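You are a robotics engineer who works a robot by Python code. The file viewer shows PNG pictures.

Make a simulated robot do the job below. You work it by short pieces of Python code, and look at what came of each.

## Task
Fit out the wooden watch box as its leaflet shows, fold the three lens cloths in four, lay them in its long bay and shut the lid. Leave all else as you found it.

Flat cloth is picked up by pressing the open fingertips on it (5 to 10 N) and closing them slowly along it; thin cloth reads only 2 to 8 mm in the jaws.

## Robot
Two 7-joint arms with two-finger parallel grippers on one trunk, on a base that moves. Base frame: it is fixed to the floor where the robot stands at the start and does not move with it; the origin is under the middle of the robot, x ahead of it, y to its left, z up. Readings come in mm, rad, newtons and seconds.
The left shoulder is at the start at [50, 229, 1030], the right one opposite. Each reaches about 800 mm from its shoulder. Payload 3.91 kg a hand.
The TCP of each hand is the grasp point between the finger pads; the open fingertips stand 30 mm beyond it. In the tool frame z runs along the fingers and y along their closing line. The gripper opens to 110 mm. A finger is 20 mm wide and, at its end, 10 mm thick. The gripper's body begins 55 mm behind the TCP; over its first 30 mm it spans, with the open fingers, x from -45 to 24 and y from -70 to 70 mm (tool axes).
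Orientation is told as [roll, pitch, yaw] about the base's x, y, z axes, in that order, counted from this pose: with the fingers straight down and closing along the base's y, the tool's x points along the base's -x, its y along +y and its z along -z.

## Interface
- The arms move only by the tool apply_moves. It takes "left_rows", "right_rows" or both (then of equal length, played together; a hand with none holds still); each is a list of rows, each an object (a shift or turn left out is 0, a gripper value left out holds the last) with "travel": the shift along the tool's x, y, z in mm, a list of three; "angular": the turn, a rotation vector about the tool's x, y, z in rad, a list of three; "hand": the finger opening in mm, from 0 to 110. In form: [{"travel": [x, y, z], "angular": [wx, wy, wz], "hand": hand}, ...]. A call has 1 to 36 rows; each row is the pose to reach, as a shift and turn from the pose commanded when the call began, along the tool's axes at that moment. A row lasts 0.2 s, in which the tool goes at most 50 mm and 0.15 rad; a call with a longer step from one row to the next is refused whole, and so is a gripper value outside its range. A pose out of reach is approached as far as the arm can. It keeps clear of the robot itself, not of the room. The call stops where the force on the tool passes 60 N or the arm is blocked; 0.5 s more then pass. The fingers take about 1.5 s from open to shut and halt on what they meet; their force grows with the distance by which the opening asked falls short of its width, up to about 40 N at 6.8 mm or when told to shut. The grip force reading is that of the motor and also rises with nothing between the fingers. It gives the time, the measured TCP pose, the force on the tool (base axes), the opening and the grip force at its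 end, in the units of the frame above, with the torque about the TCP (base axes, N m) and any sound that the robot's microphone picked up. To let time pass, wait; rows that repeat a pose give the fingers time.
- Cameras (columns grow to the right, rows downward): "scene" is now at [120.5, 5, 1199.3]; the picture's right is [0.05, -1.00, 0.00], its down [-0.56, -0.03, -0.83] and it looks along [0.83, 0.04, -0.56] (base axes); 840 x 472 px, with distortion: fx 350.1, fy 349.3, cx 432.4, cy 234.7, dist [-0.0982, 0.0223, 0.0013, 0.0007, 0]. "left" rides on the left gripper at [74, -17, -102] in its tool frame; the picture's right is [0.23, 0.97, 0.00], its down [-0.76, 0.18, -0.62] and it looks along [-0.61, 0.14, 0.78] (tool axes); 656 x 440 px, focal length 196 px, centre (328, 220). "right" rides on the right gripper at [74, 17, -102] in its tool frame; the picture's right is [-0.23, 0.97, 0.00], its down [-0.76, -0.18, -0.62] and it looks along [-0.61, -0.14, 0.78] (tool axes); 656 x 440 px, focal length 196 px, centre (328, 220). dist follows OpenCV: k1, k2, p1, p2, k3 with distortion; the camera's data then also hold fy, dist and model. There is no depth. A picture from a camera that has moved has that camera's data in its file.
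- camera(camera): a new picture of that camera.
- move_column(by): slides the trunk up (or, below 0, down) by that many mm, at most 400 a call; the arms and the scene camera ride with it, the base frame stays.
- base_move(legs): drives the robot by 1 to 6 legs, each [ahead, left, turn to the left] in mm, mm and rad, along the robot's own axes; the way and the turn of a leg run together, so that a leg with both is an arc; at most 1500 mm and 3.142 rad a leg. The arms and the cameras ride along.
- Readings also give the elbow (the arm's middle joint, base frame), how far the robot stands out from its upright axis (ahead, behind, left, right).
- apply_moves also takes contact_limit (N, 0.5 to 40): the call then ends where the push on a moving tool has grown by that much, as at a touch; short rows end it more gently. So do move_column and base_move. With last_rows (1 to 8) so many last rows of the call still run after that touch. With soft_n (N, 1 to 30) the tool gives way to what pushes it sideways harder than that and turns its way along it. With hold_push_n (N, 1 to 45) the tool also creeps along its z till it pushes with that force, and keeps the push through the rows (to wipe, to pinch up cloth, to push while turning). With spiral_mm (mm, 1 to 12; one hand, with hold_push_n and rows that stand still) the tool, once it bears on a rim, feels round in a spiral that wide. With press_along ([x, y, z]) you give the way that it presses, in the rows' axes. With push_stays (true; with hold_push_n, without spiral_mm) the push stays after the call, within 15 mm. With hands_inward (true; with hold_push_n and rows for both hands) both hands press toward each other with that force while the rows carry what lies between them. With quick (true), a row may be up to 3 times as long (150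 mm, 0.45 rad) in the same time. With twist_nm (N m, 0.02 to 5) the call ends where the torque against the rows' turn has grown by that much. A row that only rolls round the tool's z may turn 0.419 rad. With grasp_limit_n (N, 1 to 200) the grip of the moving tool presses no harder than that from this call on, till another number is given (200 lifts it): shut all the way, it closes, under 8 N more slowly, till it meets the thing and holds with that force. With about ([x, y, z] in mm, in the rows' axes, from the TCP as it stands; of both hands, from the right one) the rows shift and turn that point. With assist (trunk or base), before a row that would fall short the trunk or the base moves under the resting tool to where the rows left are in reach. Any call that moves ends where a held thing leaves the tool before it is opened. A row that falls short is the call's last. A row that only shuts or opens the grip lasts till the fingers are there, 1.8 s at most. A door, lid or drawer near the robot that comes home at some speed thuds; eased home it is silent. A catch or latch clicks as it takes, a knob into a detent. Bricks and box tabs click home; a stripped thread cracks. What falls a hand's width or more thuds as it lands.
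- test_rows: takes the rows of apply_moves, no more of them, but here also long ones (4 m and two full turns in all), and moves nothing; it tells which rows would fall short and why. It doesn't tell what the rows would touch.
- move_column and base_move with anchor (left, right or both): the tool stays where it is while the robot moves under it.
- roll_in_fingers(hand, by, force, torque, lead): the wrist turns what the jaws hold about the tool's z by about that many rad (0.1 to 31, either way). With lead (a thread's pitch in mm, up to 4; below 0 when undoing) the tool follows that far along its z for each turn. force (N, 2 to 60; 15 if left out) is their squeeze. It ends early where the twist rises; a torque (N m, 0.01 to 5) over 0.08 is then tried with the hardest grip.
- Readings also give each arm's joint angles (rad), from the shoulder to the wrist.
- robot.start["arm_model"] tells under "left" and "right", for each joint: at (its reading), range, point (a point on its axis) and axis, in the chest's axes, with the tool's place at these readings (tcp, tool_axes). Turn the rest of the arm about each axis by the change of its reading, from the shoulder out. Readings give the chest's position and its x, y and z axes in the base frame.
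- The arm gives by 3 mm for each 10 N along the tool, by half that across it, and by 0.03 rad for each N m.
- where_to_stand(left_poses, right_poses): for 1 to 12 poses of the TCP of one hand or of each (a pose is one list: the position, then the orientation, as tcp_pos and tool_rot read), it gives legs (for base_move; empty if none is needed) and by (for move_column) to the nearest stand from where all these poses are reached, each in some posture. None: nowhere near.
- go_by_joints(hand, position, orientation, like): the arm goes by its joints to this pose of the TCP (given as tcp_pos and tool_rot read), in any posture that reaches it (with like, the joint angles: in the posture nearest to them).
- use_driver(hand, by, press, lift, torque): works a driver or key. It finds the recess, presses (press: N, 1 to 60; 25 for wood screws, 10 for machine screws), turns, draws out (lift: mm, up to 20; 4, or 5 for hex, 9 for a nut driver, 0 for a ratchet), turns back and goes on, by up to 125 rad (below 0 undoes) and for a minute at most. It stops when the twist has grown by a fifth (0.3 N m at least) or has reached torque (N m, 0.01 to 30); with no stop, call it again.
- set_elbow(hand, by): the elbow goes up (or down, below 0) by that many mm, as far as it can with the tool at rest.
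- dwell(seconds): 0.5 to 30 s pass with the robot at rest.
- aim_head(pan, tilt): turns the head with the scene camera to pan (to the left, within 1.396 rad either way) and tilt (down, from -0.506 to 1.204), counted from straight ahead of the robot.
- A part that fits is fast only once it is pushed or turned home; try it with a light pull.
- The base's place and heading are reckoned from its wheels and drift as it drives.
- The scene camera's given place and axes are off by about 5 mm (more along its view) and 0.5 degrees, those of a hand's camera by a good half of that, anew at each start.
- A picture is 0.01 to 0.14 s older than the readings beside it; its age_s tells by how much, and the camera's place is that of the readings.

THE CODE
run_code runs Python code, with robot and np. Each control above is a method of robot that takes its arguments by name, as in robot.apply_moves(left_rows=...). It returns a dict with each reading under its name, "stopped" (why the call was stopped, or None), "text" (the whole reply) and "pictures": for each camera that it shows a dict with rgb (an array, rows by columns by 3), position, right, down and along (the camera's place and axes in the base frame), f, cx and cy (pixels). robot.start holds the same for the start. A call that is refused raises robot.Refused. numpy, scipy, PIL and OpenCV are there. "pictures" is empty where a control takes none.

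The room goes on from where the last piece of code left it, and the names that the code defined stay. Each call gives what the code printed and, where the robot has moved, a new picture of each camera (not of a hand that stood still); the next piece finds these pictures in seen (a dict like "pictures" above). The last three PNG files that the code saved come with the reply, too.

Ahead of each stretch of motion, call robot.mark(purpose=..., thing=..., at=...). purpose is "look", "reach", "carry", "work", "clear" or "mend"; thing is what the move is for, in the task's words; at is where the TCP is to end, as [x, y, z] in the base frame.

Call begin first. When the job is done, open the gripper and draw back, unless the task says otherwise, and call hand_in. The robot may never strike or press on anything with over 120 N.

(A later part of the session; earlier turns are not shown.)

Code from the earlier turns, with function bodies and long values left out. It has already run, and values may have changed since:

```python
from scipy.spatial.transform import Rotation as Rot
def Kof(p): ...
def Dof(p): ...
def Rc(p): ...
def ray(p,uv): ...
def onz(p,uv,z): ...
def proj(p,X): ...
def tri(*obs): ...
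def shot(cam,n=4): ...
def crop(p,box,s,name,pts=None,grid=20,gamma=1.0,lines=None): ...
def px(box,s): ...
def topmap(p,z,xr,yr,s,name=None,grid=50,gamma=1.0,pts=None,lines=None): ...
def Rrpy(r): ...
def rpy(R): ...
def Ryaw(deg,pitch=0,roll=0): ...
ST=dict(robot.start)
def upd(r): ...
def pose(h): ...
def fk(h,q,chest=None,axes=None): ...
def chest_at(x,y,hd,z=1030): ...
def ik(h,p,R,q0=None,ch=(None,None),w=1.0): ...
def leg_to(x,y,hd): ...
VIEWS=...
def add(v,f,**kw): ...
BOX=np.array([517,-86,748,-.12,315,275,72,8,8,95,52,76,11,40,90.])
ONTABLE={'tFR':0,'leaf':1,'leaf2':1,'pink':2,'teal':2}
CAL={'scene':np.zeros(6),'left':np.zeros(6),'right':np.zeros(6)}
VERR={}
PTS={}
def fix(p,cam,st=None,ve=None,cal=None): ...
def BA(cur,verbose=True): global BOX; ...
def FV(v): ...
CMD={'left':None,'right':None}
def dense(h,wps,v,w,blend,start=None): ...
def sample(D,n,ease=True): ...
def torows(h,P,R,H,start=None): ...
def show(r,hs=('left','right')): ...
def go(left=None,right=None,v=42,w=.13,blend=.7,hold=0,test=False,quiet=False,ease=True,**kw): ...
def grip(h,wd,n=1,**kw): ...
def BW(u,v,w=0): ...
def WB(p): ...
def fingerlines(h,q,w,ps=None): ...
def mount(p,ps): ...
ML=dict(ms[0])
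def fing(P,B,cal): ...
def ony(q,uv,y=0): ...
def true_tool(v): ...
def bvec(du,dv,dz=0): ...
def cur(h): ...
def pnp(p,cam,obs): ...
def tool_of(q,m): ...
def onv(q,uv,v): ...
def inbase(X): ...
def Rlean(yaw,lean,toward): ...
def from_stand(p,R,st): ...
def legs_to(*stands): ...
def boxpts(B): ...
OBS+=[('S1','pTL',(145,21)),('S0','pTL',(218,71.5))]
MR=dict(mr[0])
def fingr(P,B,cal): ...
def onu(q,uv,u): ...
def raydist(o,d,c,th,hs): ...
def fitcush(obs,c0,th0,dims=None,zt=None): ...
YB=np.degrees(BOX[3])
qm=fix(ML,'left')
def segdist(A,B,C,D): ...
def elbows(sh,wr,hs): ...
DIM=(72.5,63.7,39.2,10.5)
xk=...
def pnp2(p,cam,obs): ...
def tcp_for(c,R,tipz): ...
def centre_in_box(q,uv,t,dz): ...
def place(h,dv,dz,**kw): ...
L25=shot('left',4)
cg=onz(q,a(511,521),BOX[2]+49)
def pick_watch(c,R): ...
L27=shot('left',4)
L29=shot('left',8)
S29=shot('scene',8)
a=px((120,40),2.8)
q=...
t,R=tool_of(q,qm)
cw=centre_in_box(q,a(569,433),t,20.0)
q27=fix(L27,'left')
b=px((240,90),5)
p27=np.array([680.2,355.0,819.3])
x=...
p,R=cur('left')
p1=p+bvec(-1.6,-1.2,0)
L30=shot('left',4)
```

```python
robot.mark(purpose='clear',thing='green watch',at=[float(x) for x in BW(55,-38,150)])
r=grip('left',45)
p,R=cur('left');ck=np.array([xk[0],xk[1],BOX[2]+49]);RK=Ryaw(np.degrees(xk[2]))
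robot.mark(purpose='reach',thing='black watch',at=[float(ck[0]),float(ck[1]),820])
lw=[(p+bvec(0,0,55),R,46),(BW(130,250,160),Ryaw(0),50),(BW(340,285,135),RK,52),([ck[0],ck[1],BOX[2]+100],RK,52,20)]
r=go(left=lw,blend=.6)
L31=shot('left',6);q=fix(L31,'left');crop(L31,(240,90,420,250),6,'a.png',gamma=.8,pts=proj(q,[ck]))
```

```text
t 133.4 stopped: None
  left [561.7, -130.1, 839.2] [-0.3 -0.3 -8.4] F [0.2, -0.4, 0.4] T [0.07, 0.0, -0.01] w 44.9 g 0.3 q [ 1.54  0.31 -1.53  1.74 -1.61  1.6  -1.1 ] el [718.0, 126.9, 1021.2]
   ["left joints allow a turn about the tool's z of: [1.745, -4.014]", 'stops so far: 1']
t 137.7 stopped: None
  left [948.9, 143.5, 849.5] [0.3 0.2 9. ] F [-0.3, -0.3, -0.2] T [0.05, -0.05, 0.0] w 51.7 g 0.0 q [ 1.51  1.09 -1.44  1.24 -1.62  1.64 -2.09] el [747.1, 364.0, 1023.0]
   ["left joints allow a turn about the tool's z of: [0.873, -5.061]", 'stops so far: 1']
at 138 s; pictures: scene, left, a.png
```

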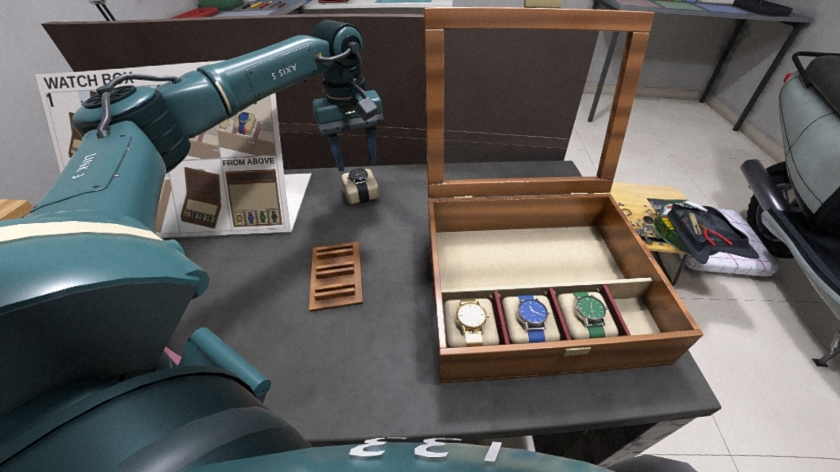

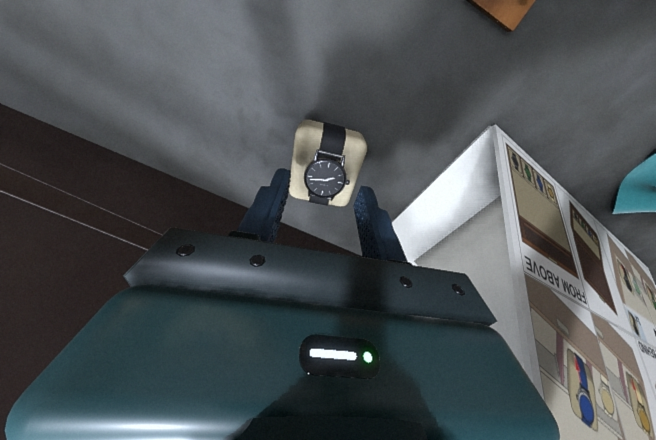

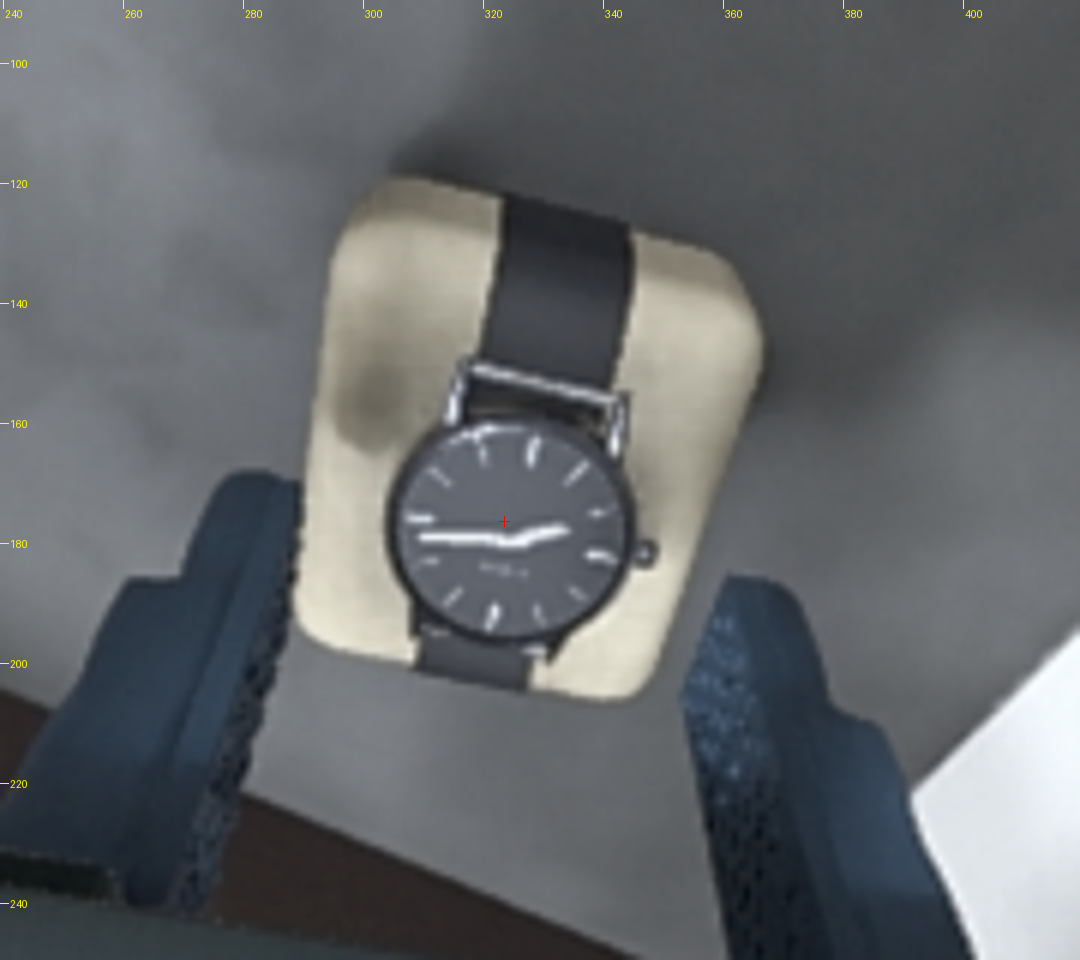

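```python
a=px((240,90),6);q=fix(L31,'left')
ck=onz(q,a(511,536),BOX[2]+48)
xg=fitcush([(q,[a(*p) for p in[(400,175),(345,228),(322,340),(303,480),(294,610),(330,648),(600,701),(648,682),(700,520),(764,345),(730,270),(690,246),(470,188)]])],ck,np.radians(9),DIM);print(ck)
RK=Ryaw(np.degrees(xg[2]))
r=pick_watch((ck+np.r_[xg[:2],0])/2,RK)
L32=shot('left',4);crop(L32,(240,90,420,250),5,'a.png',gamma=.8)
```

```text
cush [951.633 145.213   0.152] 8.712743728123536 [-0.3 -0.3 -0.3 -0.1 -0.5 -1.  -1.   0.2 -1.2 -0.1 -0.5 -0.6 -0.4]
[951.062 145.204 798.135]
stopped in row 6 (left hand): the force on the tool changed by as much as was asked; the commanded pose now lies on the row's line, as far along as the tool got [399.104 291.77   68.965]
t 141.6 stopped: None
  left [950.7, 145.2, 819.4] [0.2 0.1 9. ] F [0.3, 0.2, 0.1] T [-0.02, 0.04, -0.01] w 37.0 g 23.5 q [ 1.44  1.09 -1.45  1.23 -1.63  1.57 -2.1 ] el [746.0, 364.0, 1012.8]
   ["left joints allow a turn about the tool's z of: [0.873, -5.061]", 'stops so far: 1']
at 142 s; pictures: scene, left, a.png
```

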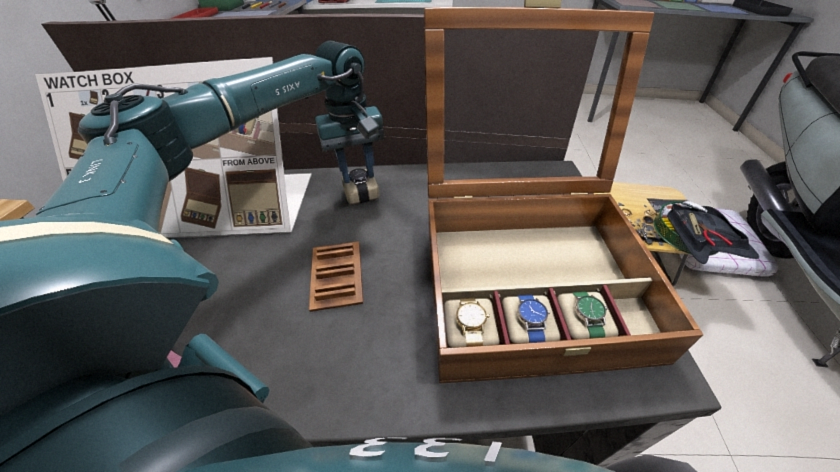

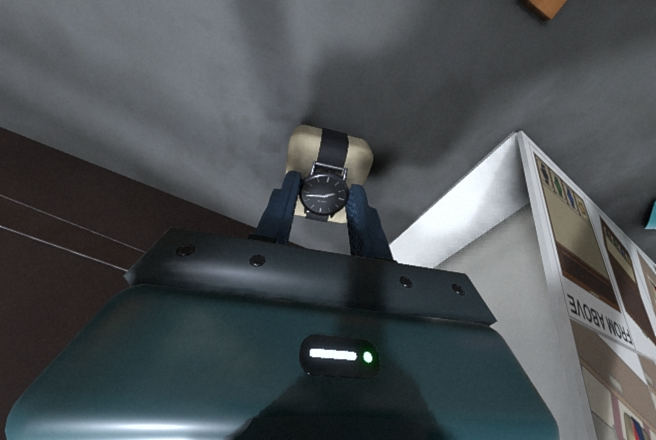

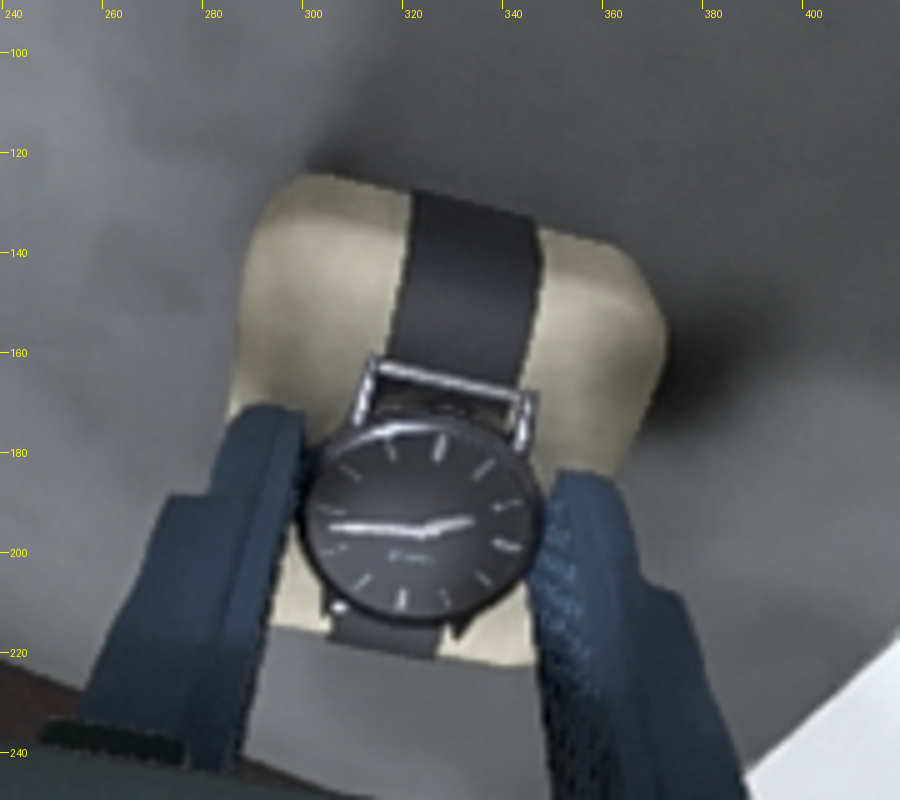

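```python
robot.mark(purpose='carry',thing='black watch',at=[float(x) for x in BW(55,-114,89)])
p,R=cur('left');R2=Ryaw(180+YB)
lw=[(p+bvec(-5,0,28),R,None,15),(BW(290,292,140),Ryaw(30)),(BW(170,250,165),Ryaw(65)),(BW(90,70,172),Ryaw(122)),(BW(57,-100,170),Ryaw(180+YB-4)),(BW(55.5,-113.5,164),R2,None,20),(BW(55.5,-113.5,150),R2,None,12)]
r=go(left=lw,blend=.55)
L33=shot('left',6);q=fix(L33,'left');bp=boxpts(BOX)
crop(L33,(60,0,460,260),3.3,'a.png',gamma=.8,pts=proj(q,[bp[k] for k in('FLt','iFLt','wLf','wRf','wRb','wRbf','FRt','iFRt')]+[BW(u,v,59) for u in(8.3,96.5) for v in(75.9,0,-75.9)]))
print(WB(pose('left')[0]))
```

```text
t 147.5 stopped: None
  left [550.5, -203.1, 899.4] [  0.1   0.  171. ] F [0.3, -0.7, -1.9] T [0.13, 0.03, -0.01] w 37.0 g 23.3 q [ 1.69  0.07 -1.53  1.37 -1.47  1.64  1.9 ] el [673.9, 70.1, 1066.8]
   ["left joints allow a turn about the tool's z of: [4.887, -1.047]", 'stops so far: 1']
[  54.547 -111.656  149.265]
at 147 s; pictures: scene, left, a.png
```

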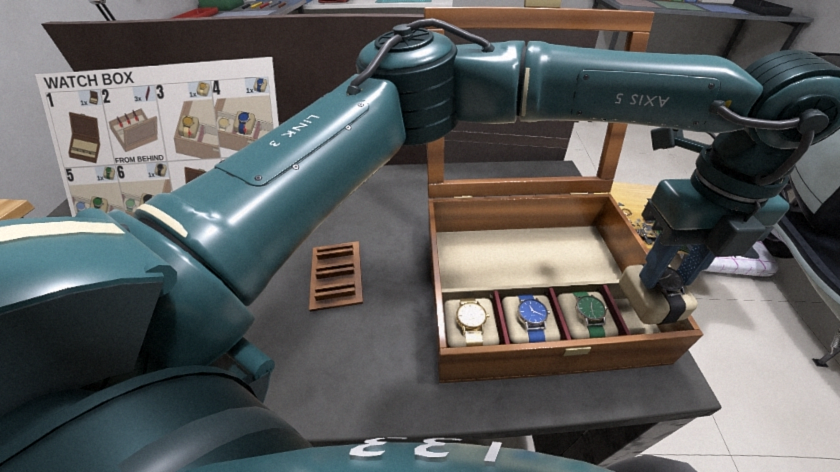

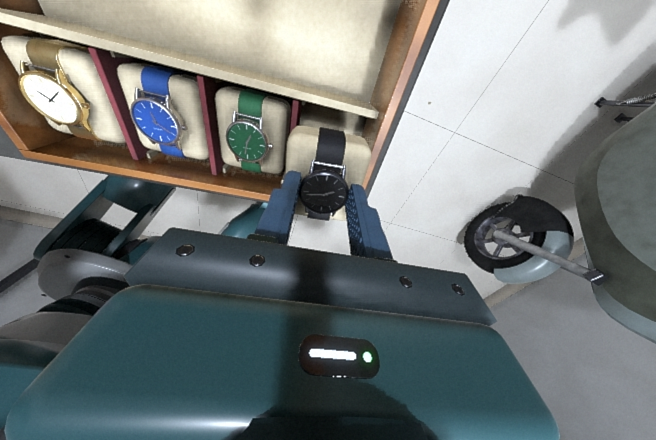

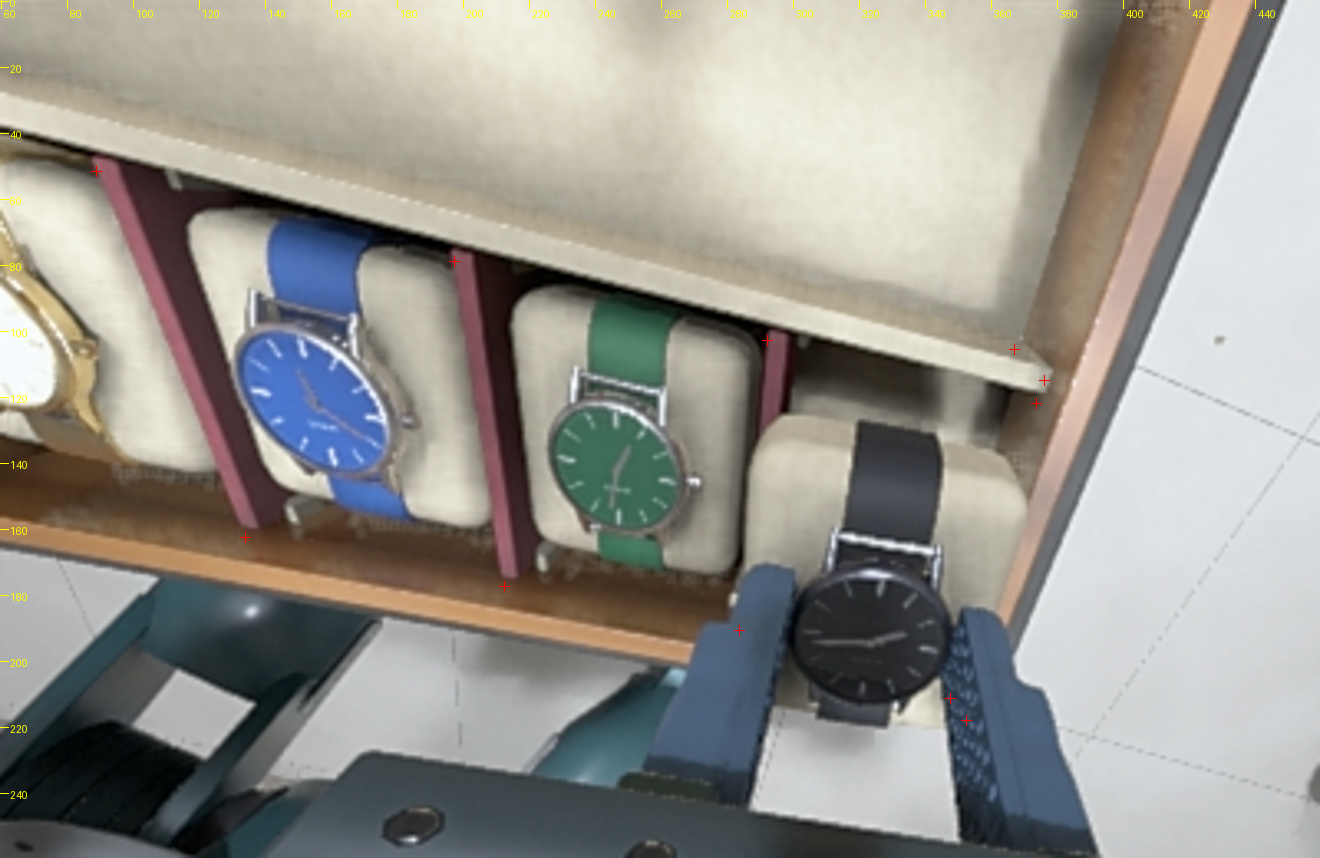

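```python
a=px((60,0),3.3)
q,e=pnp2(L33,'left',[((96.5,75.9,59),a(105,157)),((8.3,75.9,59),a(250,528)),((96.3,0,59),a(462,251)),((8.1,0,59),a(509,576)),((96.7,-75.9,59),a(779,332)),((97.3,-149.7,57.9),a(1046,394)),((103.3,-149.7,57.9),a(1053,372)),((103.3,-149.7,7.8),a(1021,343))])
t,R=tool_of(q,qm);print(WB(t),np.degrees(rpy(R)),YB)
cw=centre_in_box(q,a(871,634),t,21.0);print(cw)
r=place('left',np.array([53.4,-113.7])-cw[:2],149.3-89)
L34=shot('left',4);crop(L34,(220,60,440,250),5,'a.png',gamma=.8)
```

```text
pnp [-2.104  2.469  1.251 -0.001 -0.     0.004] [-0.2 -0.1  0.2 -0.   0.4 -0.2  0.5  0.9 -0.8 -0.7 -0.4  0.6  0.  -0.   0.3 -0.1]
[  51.918 -111.494  150.606] [  0.148   0.041 171.257] -8.466603357515137
[  54.458 -111.008  129.606]
t 151.6 stopped: stopped in row 5 (left hand): the force on the tool changed by as much as was asked; the commanded pose now lies on the row's line, as far along as the tool got
  left [548.7, -205.8, 841.4] [  0.    0.  171.5] F [-0.3, 0.0, 0.3] T [0.0, -0.05, 0.01] w 37.0 g 23.4 q [ 1.6   0.07 -1.6   1.38 -1.54  1.55  1.92] el [674.0, 67.9, 1036.9]
   ["left joints allow a turn about the tool's z of: [4.887, -1.047]", 'stops so far: 1', "stopped in row 5 (left hand): the force on the tool changed by as much as was asked; the commanded pose now lies on the row's line, as far along as the tool got"]
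[  53.164 -114.592   91.265]
at 152 s; pictures: scene, left, a.png
```

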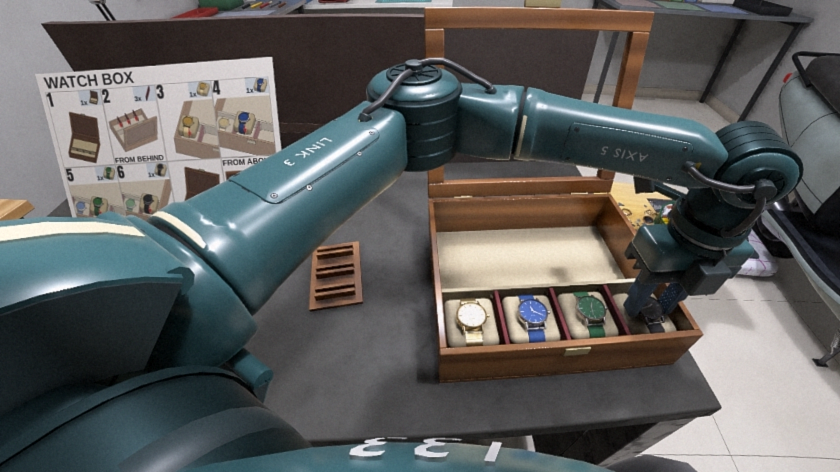

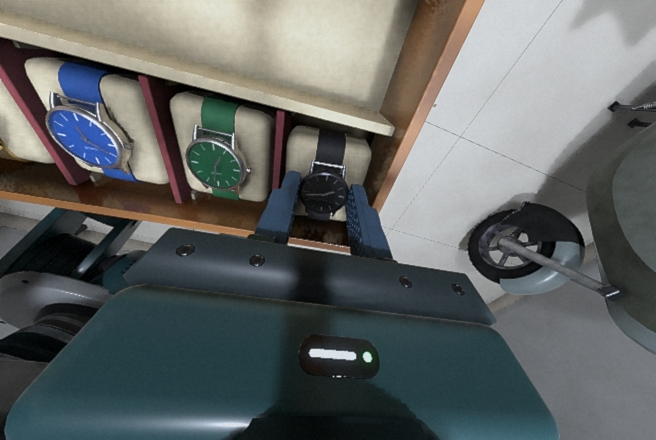

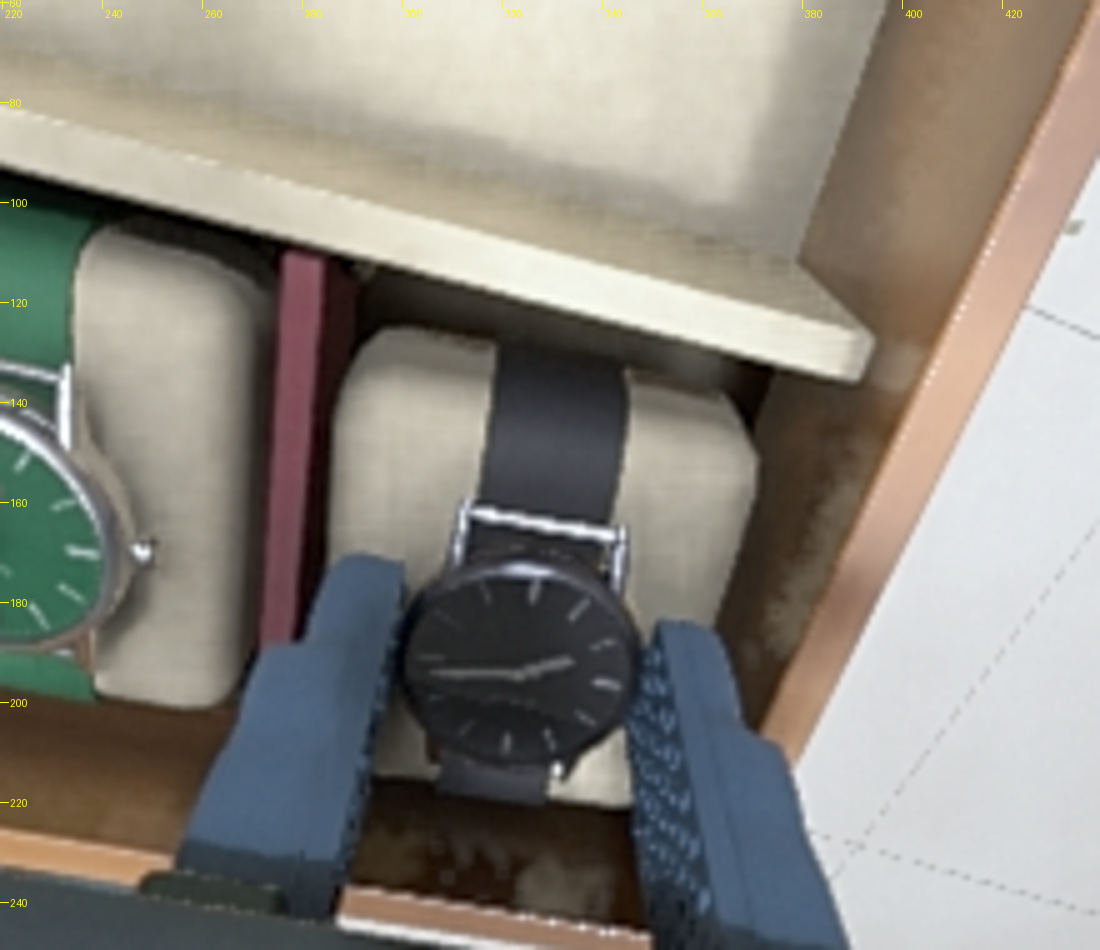

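```python
robot.mark(purpose='clear',thing='black watch',at=[float(x) for x in BW(130,220,230)])
r=grip('left',44)
p,R=cur('left')
r=go(left=[(p+bvec(0,0,55),R,44),(BW(90,60,200),Ryaw(145),44),(BW(150,230,230),Ryaw(115),40)],blend=.7)
S35=shot('scene',6);crop(S35,(420,250,720,390),4.4,'a.png',gamma=.8)
robot.mark(purpose='reach',thing='lens cloths',at=[float(x) for x in BW(35,750,230)])
b0=BW(-295,470);L=legs_to((b0[0],b0[1],YB));print(L)
r=upd(robot.base_move(legs=L));CMD.update(left=None,right=None);show(r);print(r['robot x, y, heading'])
r=upd(robot.aim_head(pan=0.1,tilt=0.85))
```

```text
t 152.6 stopped: None
  left [548.7, -205.8, 841.4] [  0.    0.  171.5] F [0.0, 0.1, 0.2] T [-0.01, -0.01, 0.01] w 44.0 g 0.1 q [ 1.6   0.07 -1.6   1.38 -1.54  1.55  1.92] el [674.0, 67.9, 1036.9]
   ["left joints allow a turn about the tool's z of: [4.887, -1.047]", 'stops so far: 1']
t 155.4 stopped: None
  left [696.3, 120.8, 980.0] [  0.2   0.  114.8] F [0.0, -0.3, 0.0] T [0.05, 0.0, 0.0] w 41.4 g 0.0 q [ 1.72  1.2  -1.22  2.14 -1.25  1.94  0.64] el [735.2, 397.0, 1055.9]
   ["left joints allow a turn about the tool's z of: [3.665, -2.269]", 'stops so far: 1']
[[-88.9071649086859, 269.03739168870896, 0.6132298949509543]]
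t 158.4 stopped: None
  left [671.1, 659.8, 979.7] [  0.1   0.  150.1] F [0.0, -0.5, -0.1] T [0.07, 0.01, 0.0] w 41.4 g 0.1 q [ 1.71  1.19 -1.22  2.14 -1.25  1.94  0.64] el [543.0, 908.0, 1056.0]
  right [645.8, 109.3, 969.9] [   0.1    0.  -159.6] F [0.2, -0.2, 0.3] T [0.02, 0.0, 0.02] w 45.1 g 0.0 q [ 1.88  1.06 -1.51  1.98 -1.3   1.81  0.46] el [432.0, -87.0, 1083.0]
   ['stops so far: 1']
[291.8, 426.3, -0.14]
at 160 s; pictures: scene, right, left, a.png
```

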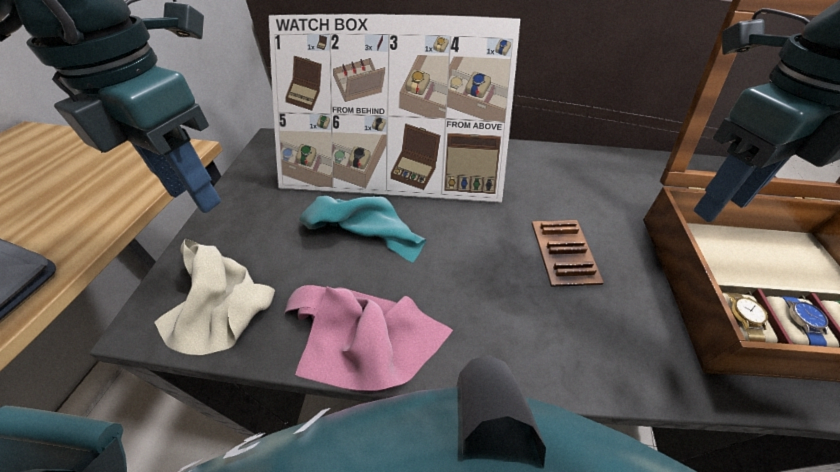

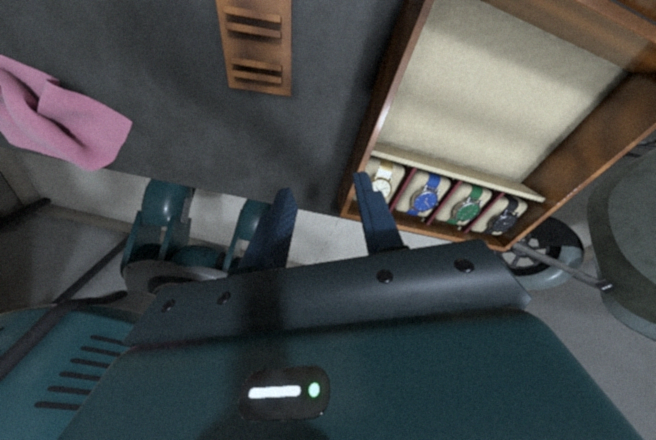

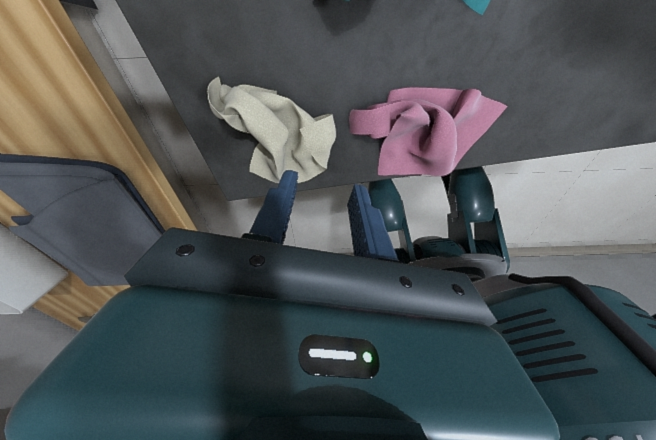

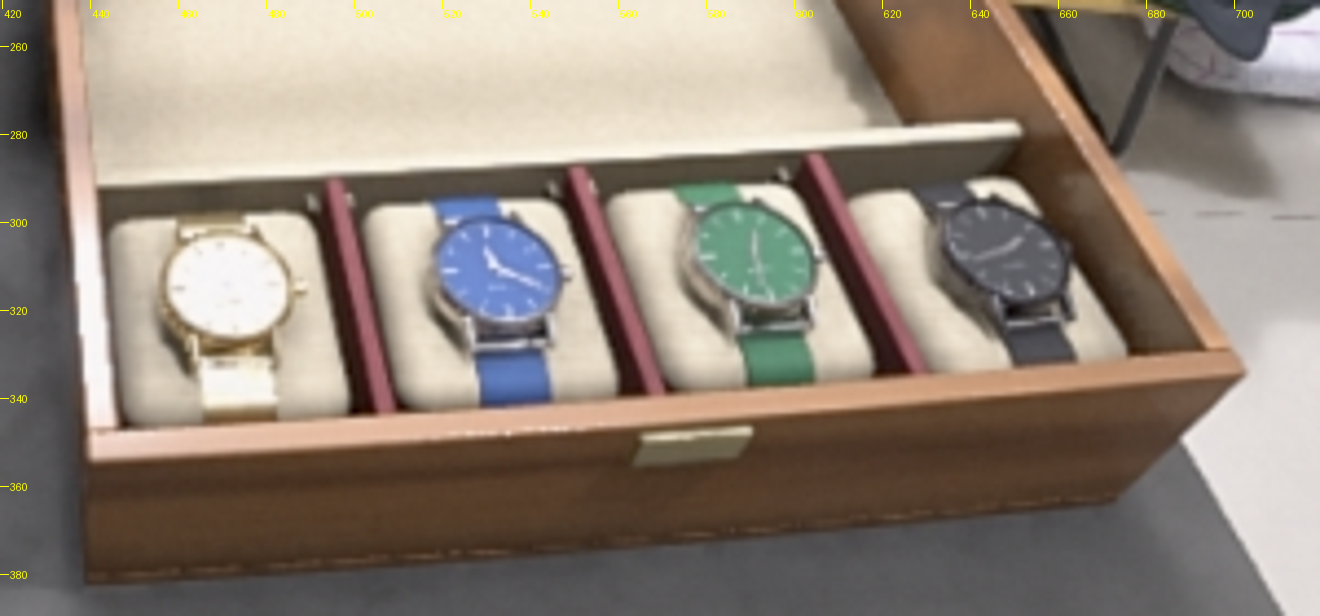

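```python
S36=shot('scene',8);L36=shot('left',8);R36=shot('right',8)
crop(S36,(265,10,525,205),5,'a.png',gamma=.9,grid=0)
crop(S36,(140,180,470,400),4,'b.png',gamma=.9)
crop(L36,(195,0,525,210),4,'c.png',gamma=.9)
```

```text
at 160 s; pictures: a.png, b.png, c.png
```

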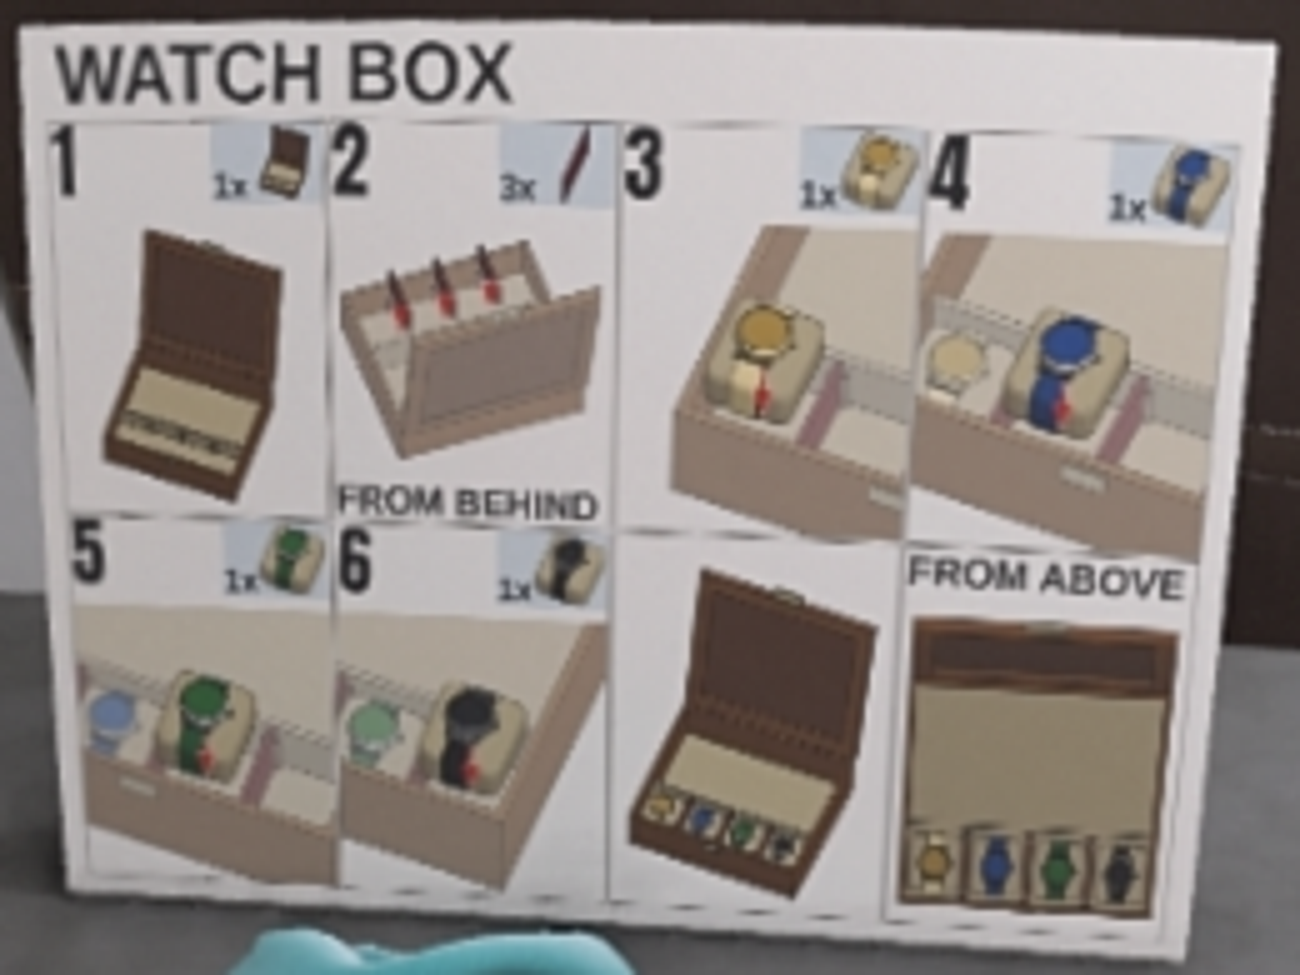

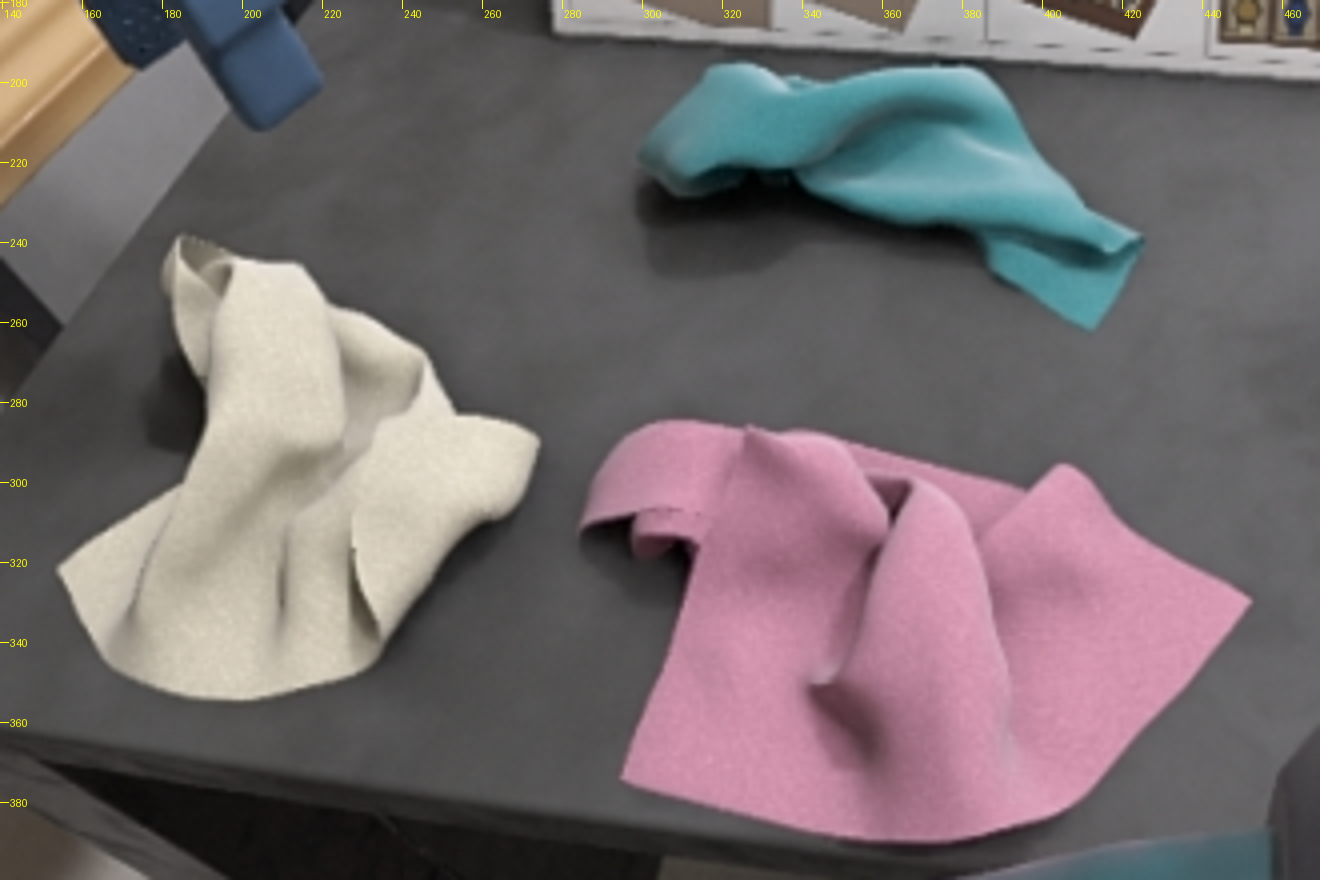

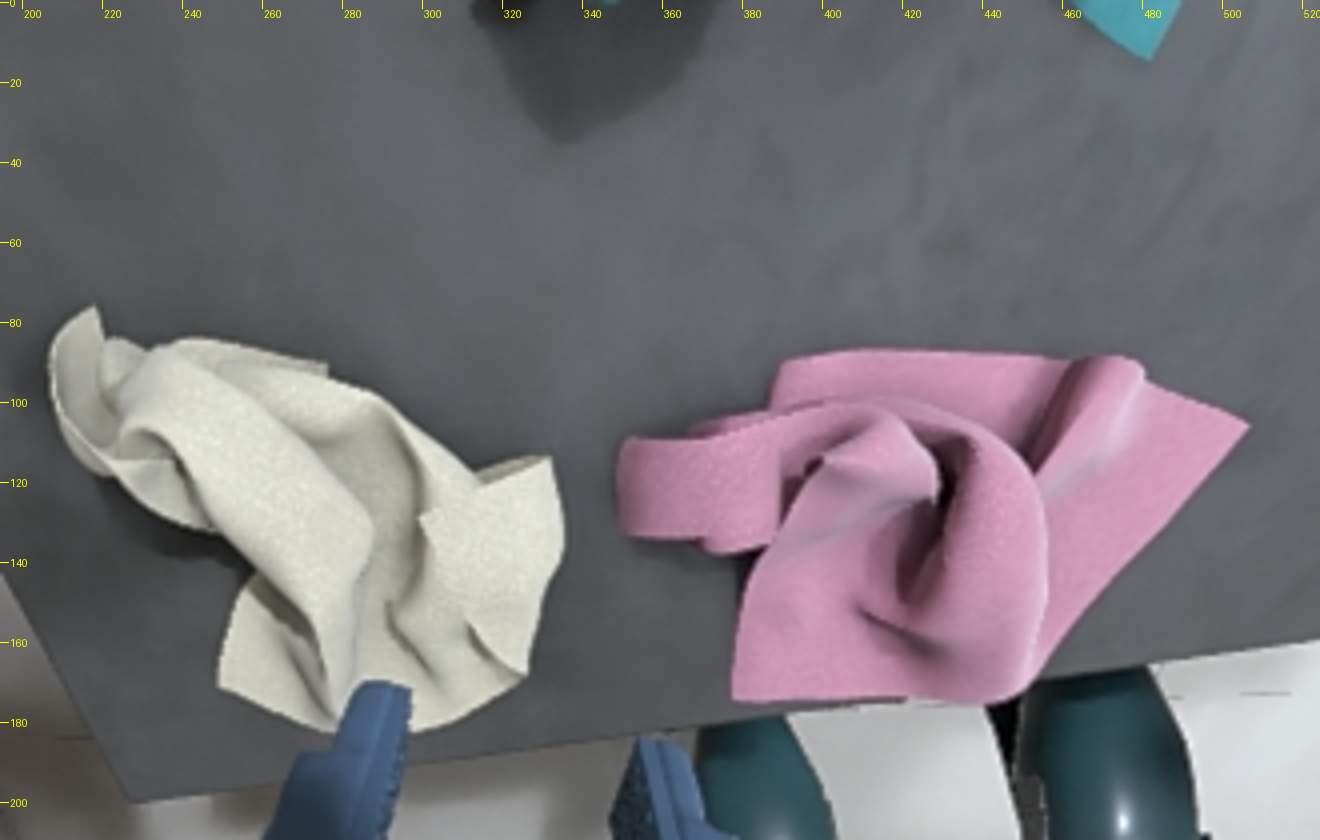

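```python
crop(S36,(490,170,840,390),3.8,'a.png',gamma=.8)
crop(R36,(200,0,656,260),3,'b.png',gamma=.7)
crop(R36,(0,30,160,190),6,'c.png',gamma=.8)
```

```text
at 160 s; pictures: a.png, b.png, c.png
```

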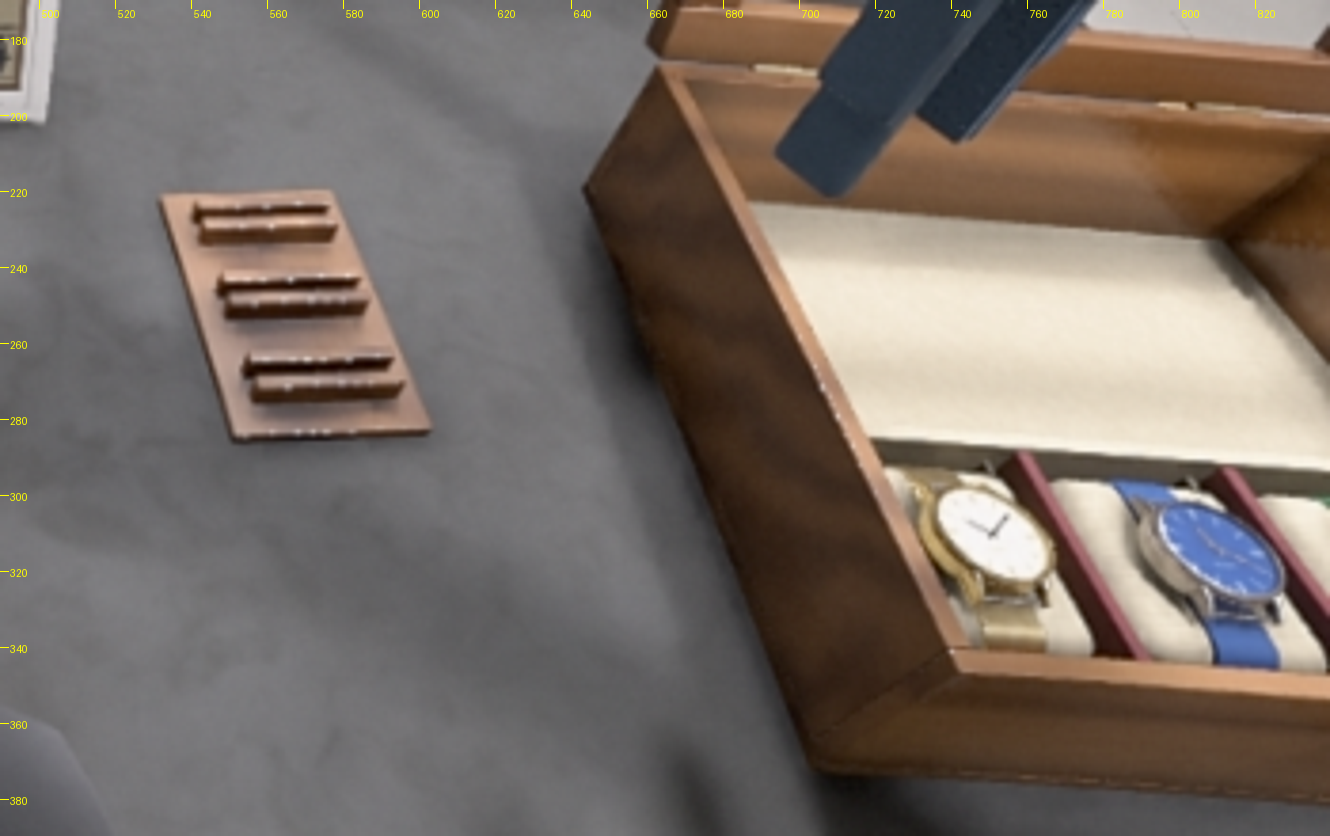

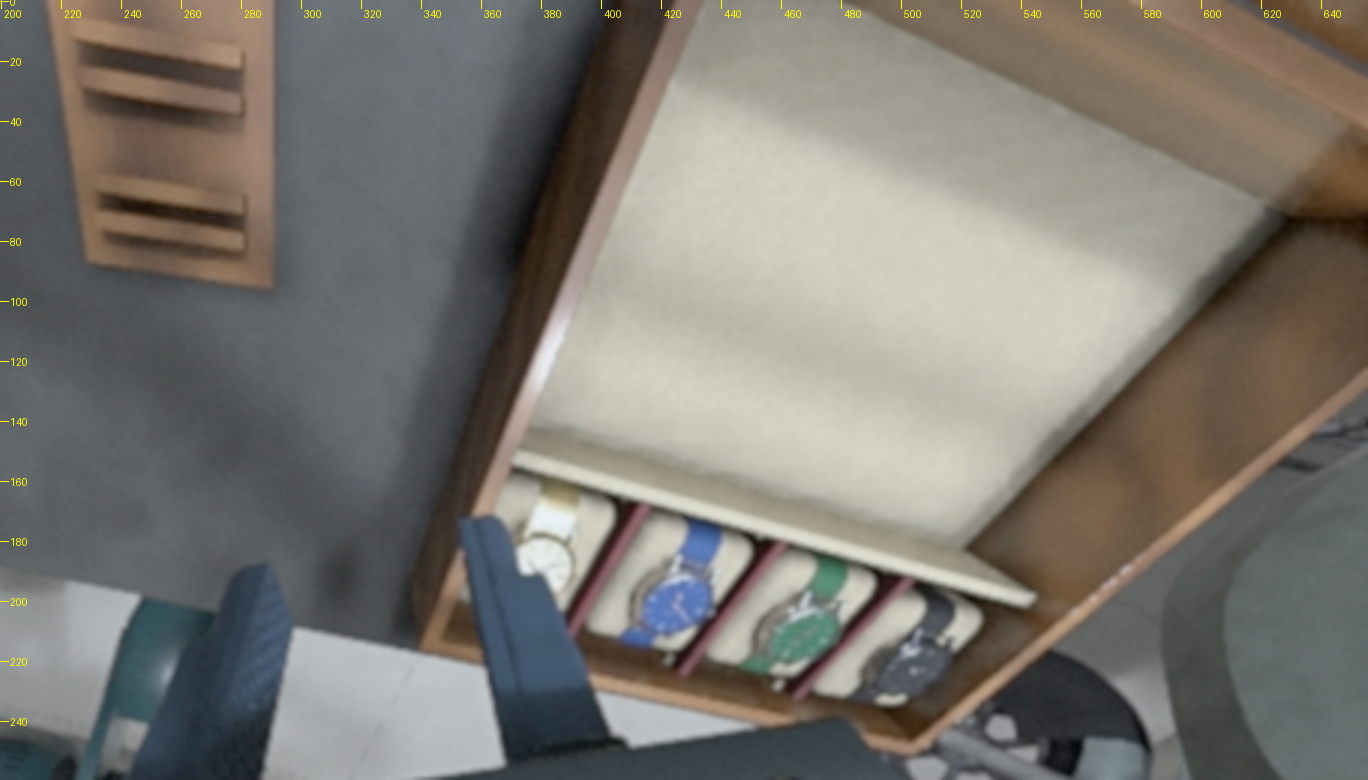

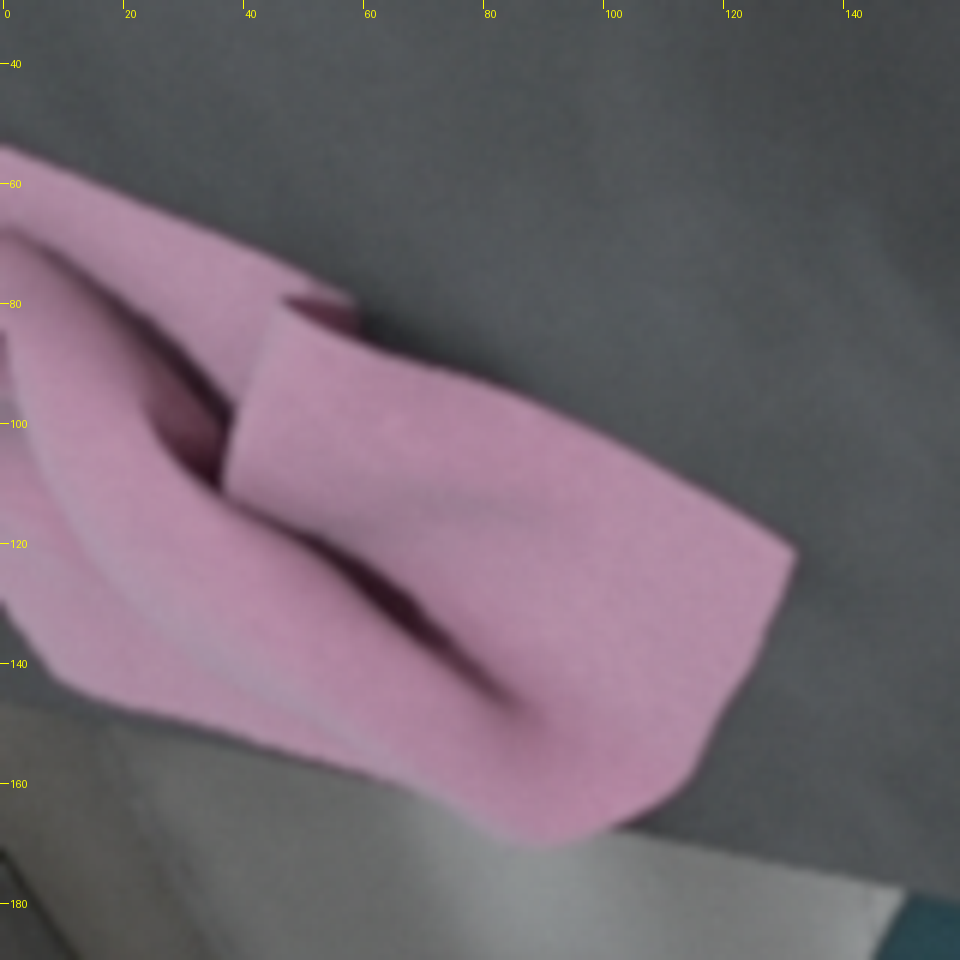

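```python
VIEWS['S36']=(S36,'scene',4);VIEWS['L36']=(L36,'left',4);VIEWS['R36']=(R36,'right',4)
a=px((490,170),3.8);b=px((200,0),3);c=px((0,30),6);d=px((140,180),4);e=px((195,0),4);f_=px((265,10),5)
add('S36',a,FLt=(957,671),iFLt=(968,647),FLb=(813,773),BLb=(582,192),BLt=(657,64),fBR=(1222,239),rkFR=(431,430),rkFL=(233,437),rkBR=(331,191),leaf=(45,124))
add('S36',d,pink=(1253,602),teal=(1093,331),pink2=(621,778),cream=(57,569))
add('S36',f_,lfBL=(70,890));OBS.append(('S36','tFL',(90.5,353.5)))
add('L36',e,pink=(1251,426),teal=(1151,61),pink2=(732,699),cream=(218,686),tFL=(131,803))
add('R36',b,FLt=(419,650),FRt=(914,753),wRf=(1027,608),wRb=(1038,598),wRbf=(962,549),fBR=(1285,219),rkFR=(274,288),rkFL=(86,262))
add('R36',c,pink=(799,551))
ONTABLE['tFL']=0
BA(4,False);YB=np.degrees(BOX[3]);qm=fix(ML,'left');qmr=fix(MR,'right');print(CAL,BOX,YB,VERR['L36'],VERR['R36'],VERR['S36'])
for k in('pink','pink2','teal','cream','tFL','tFR','leaf','rkFL','rkFR'):print(k,WB(PTS[k]))
def bmap(q,h,ur,vr,s,name=None,grid=50,gamma=1.0,pts=None,lines=None):
    Z=Rot.from_rotvec([0,0,BOX[3]]).as_matrix();R=Rc(q)@Z;p=dict(q);p.update(position=WB(q['position']),right=R[0],down=R[1],along=R[2])
    return topmap(p,h,ur,vr,s,name,grid,gamma,pts,lines)
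bmap(FV('S36'),2,(-100,330),(130,980),1.6,'a.png');
bmap(FV('L36'),2,(-100,250),(400,980),2.2,'b.png');
print(WB(pose('left')[0]),WB(pose('right')[0]),WB(fk('left',ST['left_joint angles'])[0][1]),WB(fk('right',ST['right_joint angles'])[0][1]))
```

```text
rms 0.381143378415186 [('L0', 'BLt', array([-0.3,  1.5])), ('L1', 'BRt', array([-0.2,  1.3])), ('S14', 'rkFR', array([1.3, 1.5])), ('R14', 'BLb', array([ 1.4, -0.5]))]
{'scene': array([-5.271, -1.254, -0.667,  0.011, -0.003,  0.001]), 'left': array([ 3.764,  1.048, -0.25 , -0.   , -0.   ,  0.002]), 'right': array([ 3.158, -2.154,  6.715,  0.004,  0.001,  0.005])} [516.292 -81.381 748.924  -0.141 315.935 274.833  76.002   7.829   7.709 100.589  58.442  76.111  11.644  48.889  95.228] -8.053281559739277 [-0.751 -0.563 -0.218 -0.002  0.     0.002] [ 0.181  1.288  0.451 -0.004 -0.001  0.001] [ 0.063 -0.129 -0.006  0.    -0.    -0.   ]
pink [ 33.562 481.156   0.656]
pink2 [-47.996 672.069   1.526]
teal [139.764 549.869   0.759]
cream [ -5.492 900.313   4.673]
tFL [-59.963 969.411  -0.46 ]
tFR [ -61.907 -192.455   -0.684]
leaf [289.556 409.47    1.731]
rkFL [116.291 342.615   4.345]
rkFR [127.572 263.352   3.987]
[ 48.966 756.097 230.776] [101.25  207.411 221.076] [-241.596  701.912  281.176] [-242.061  243.91   281.176]
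at 160 s; pictures: a.png, b.png
```

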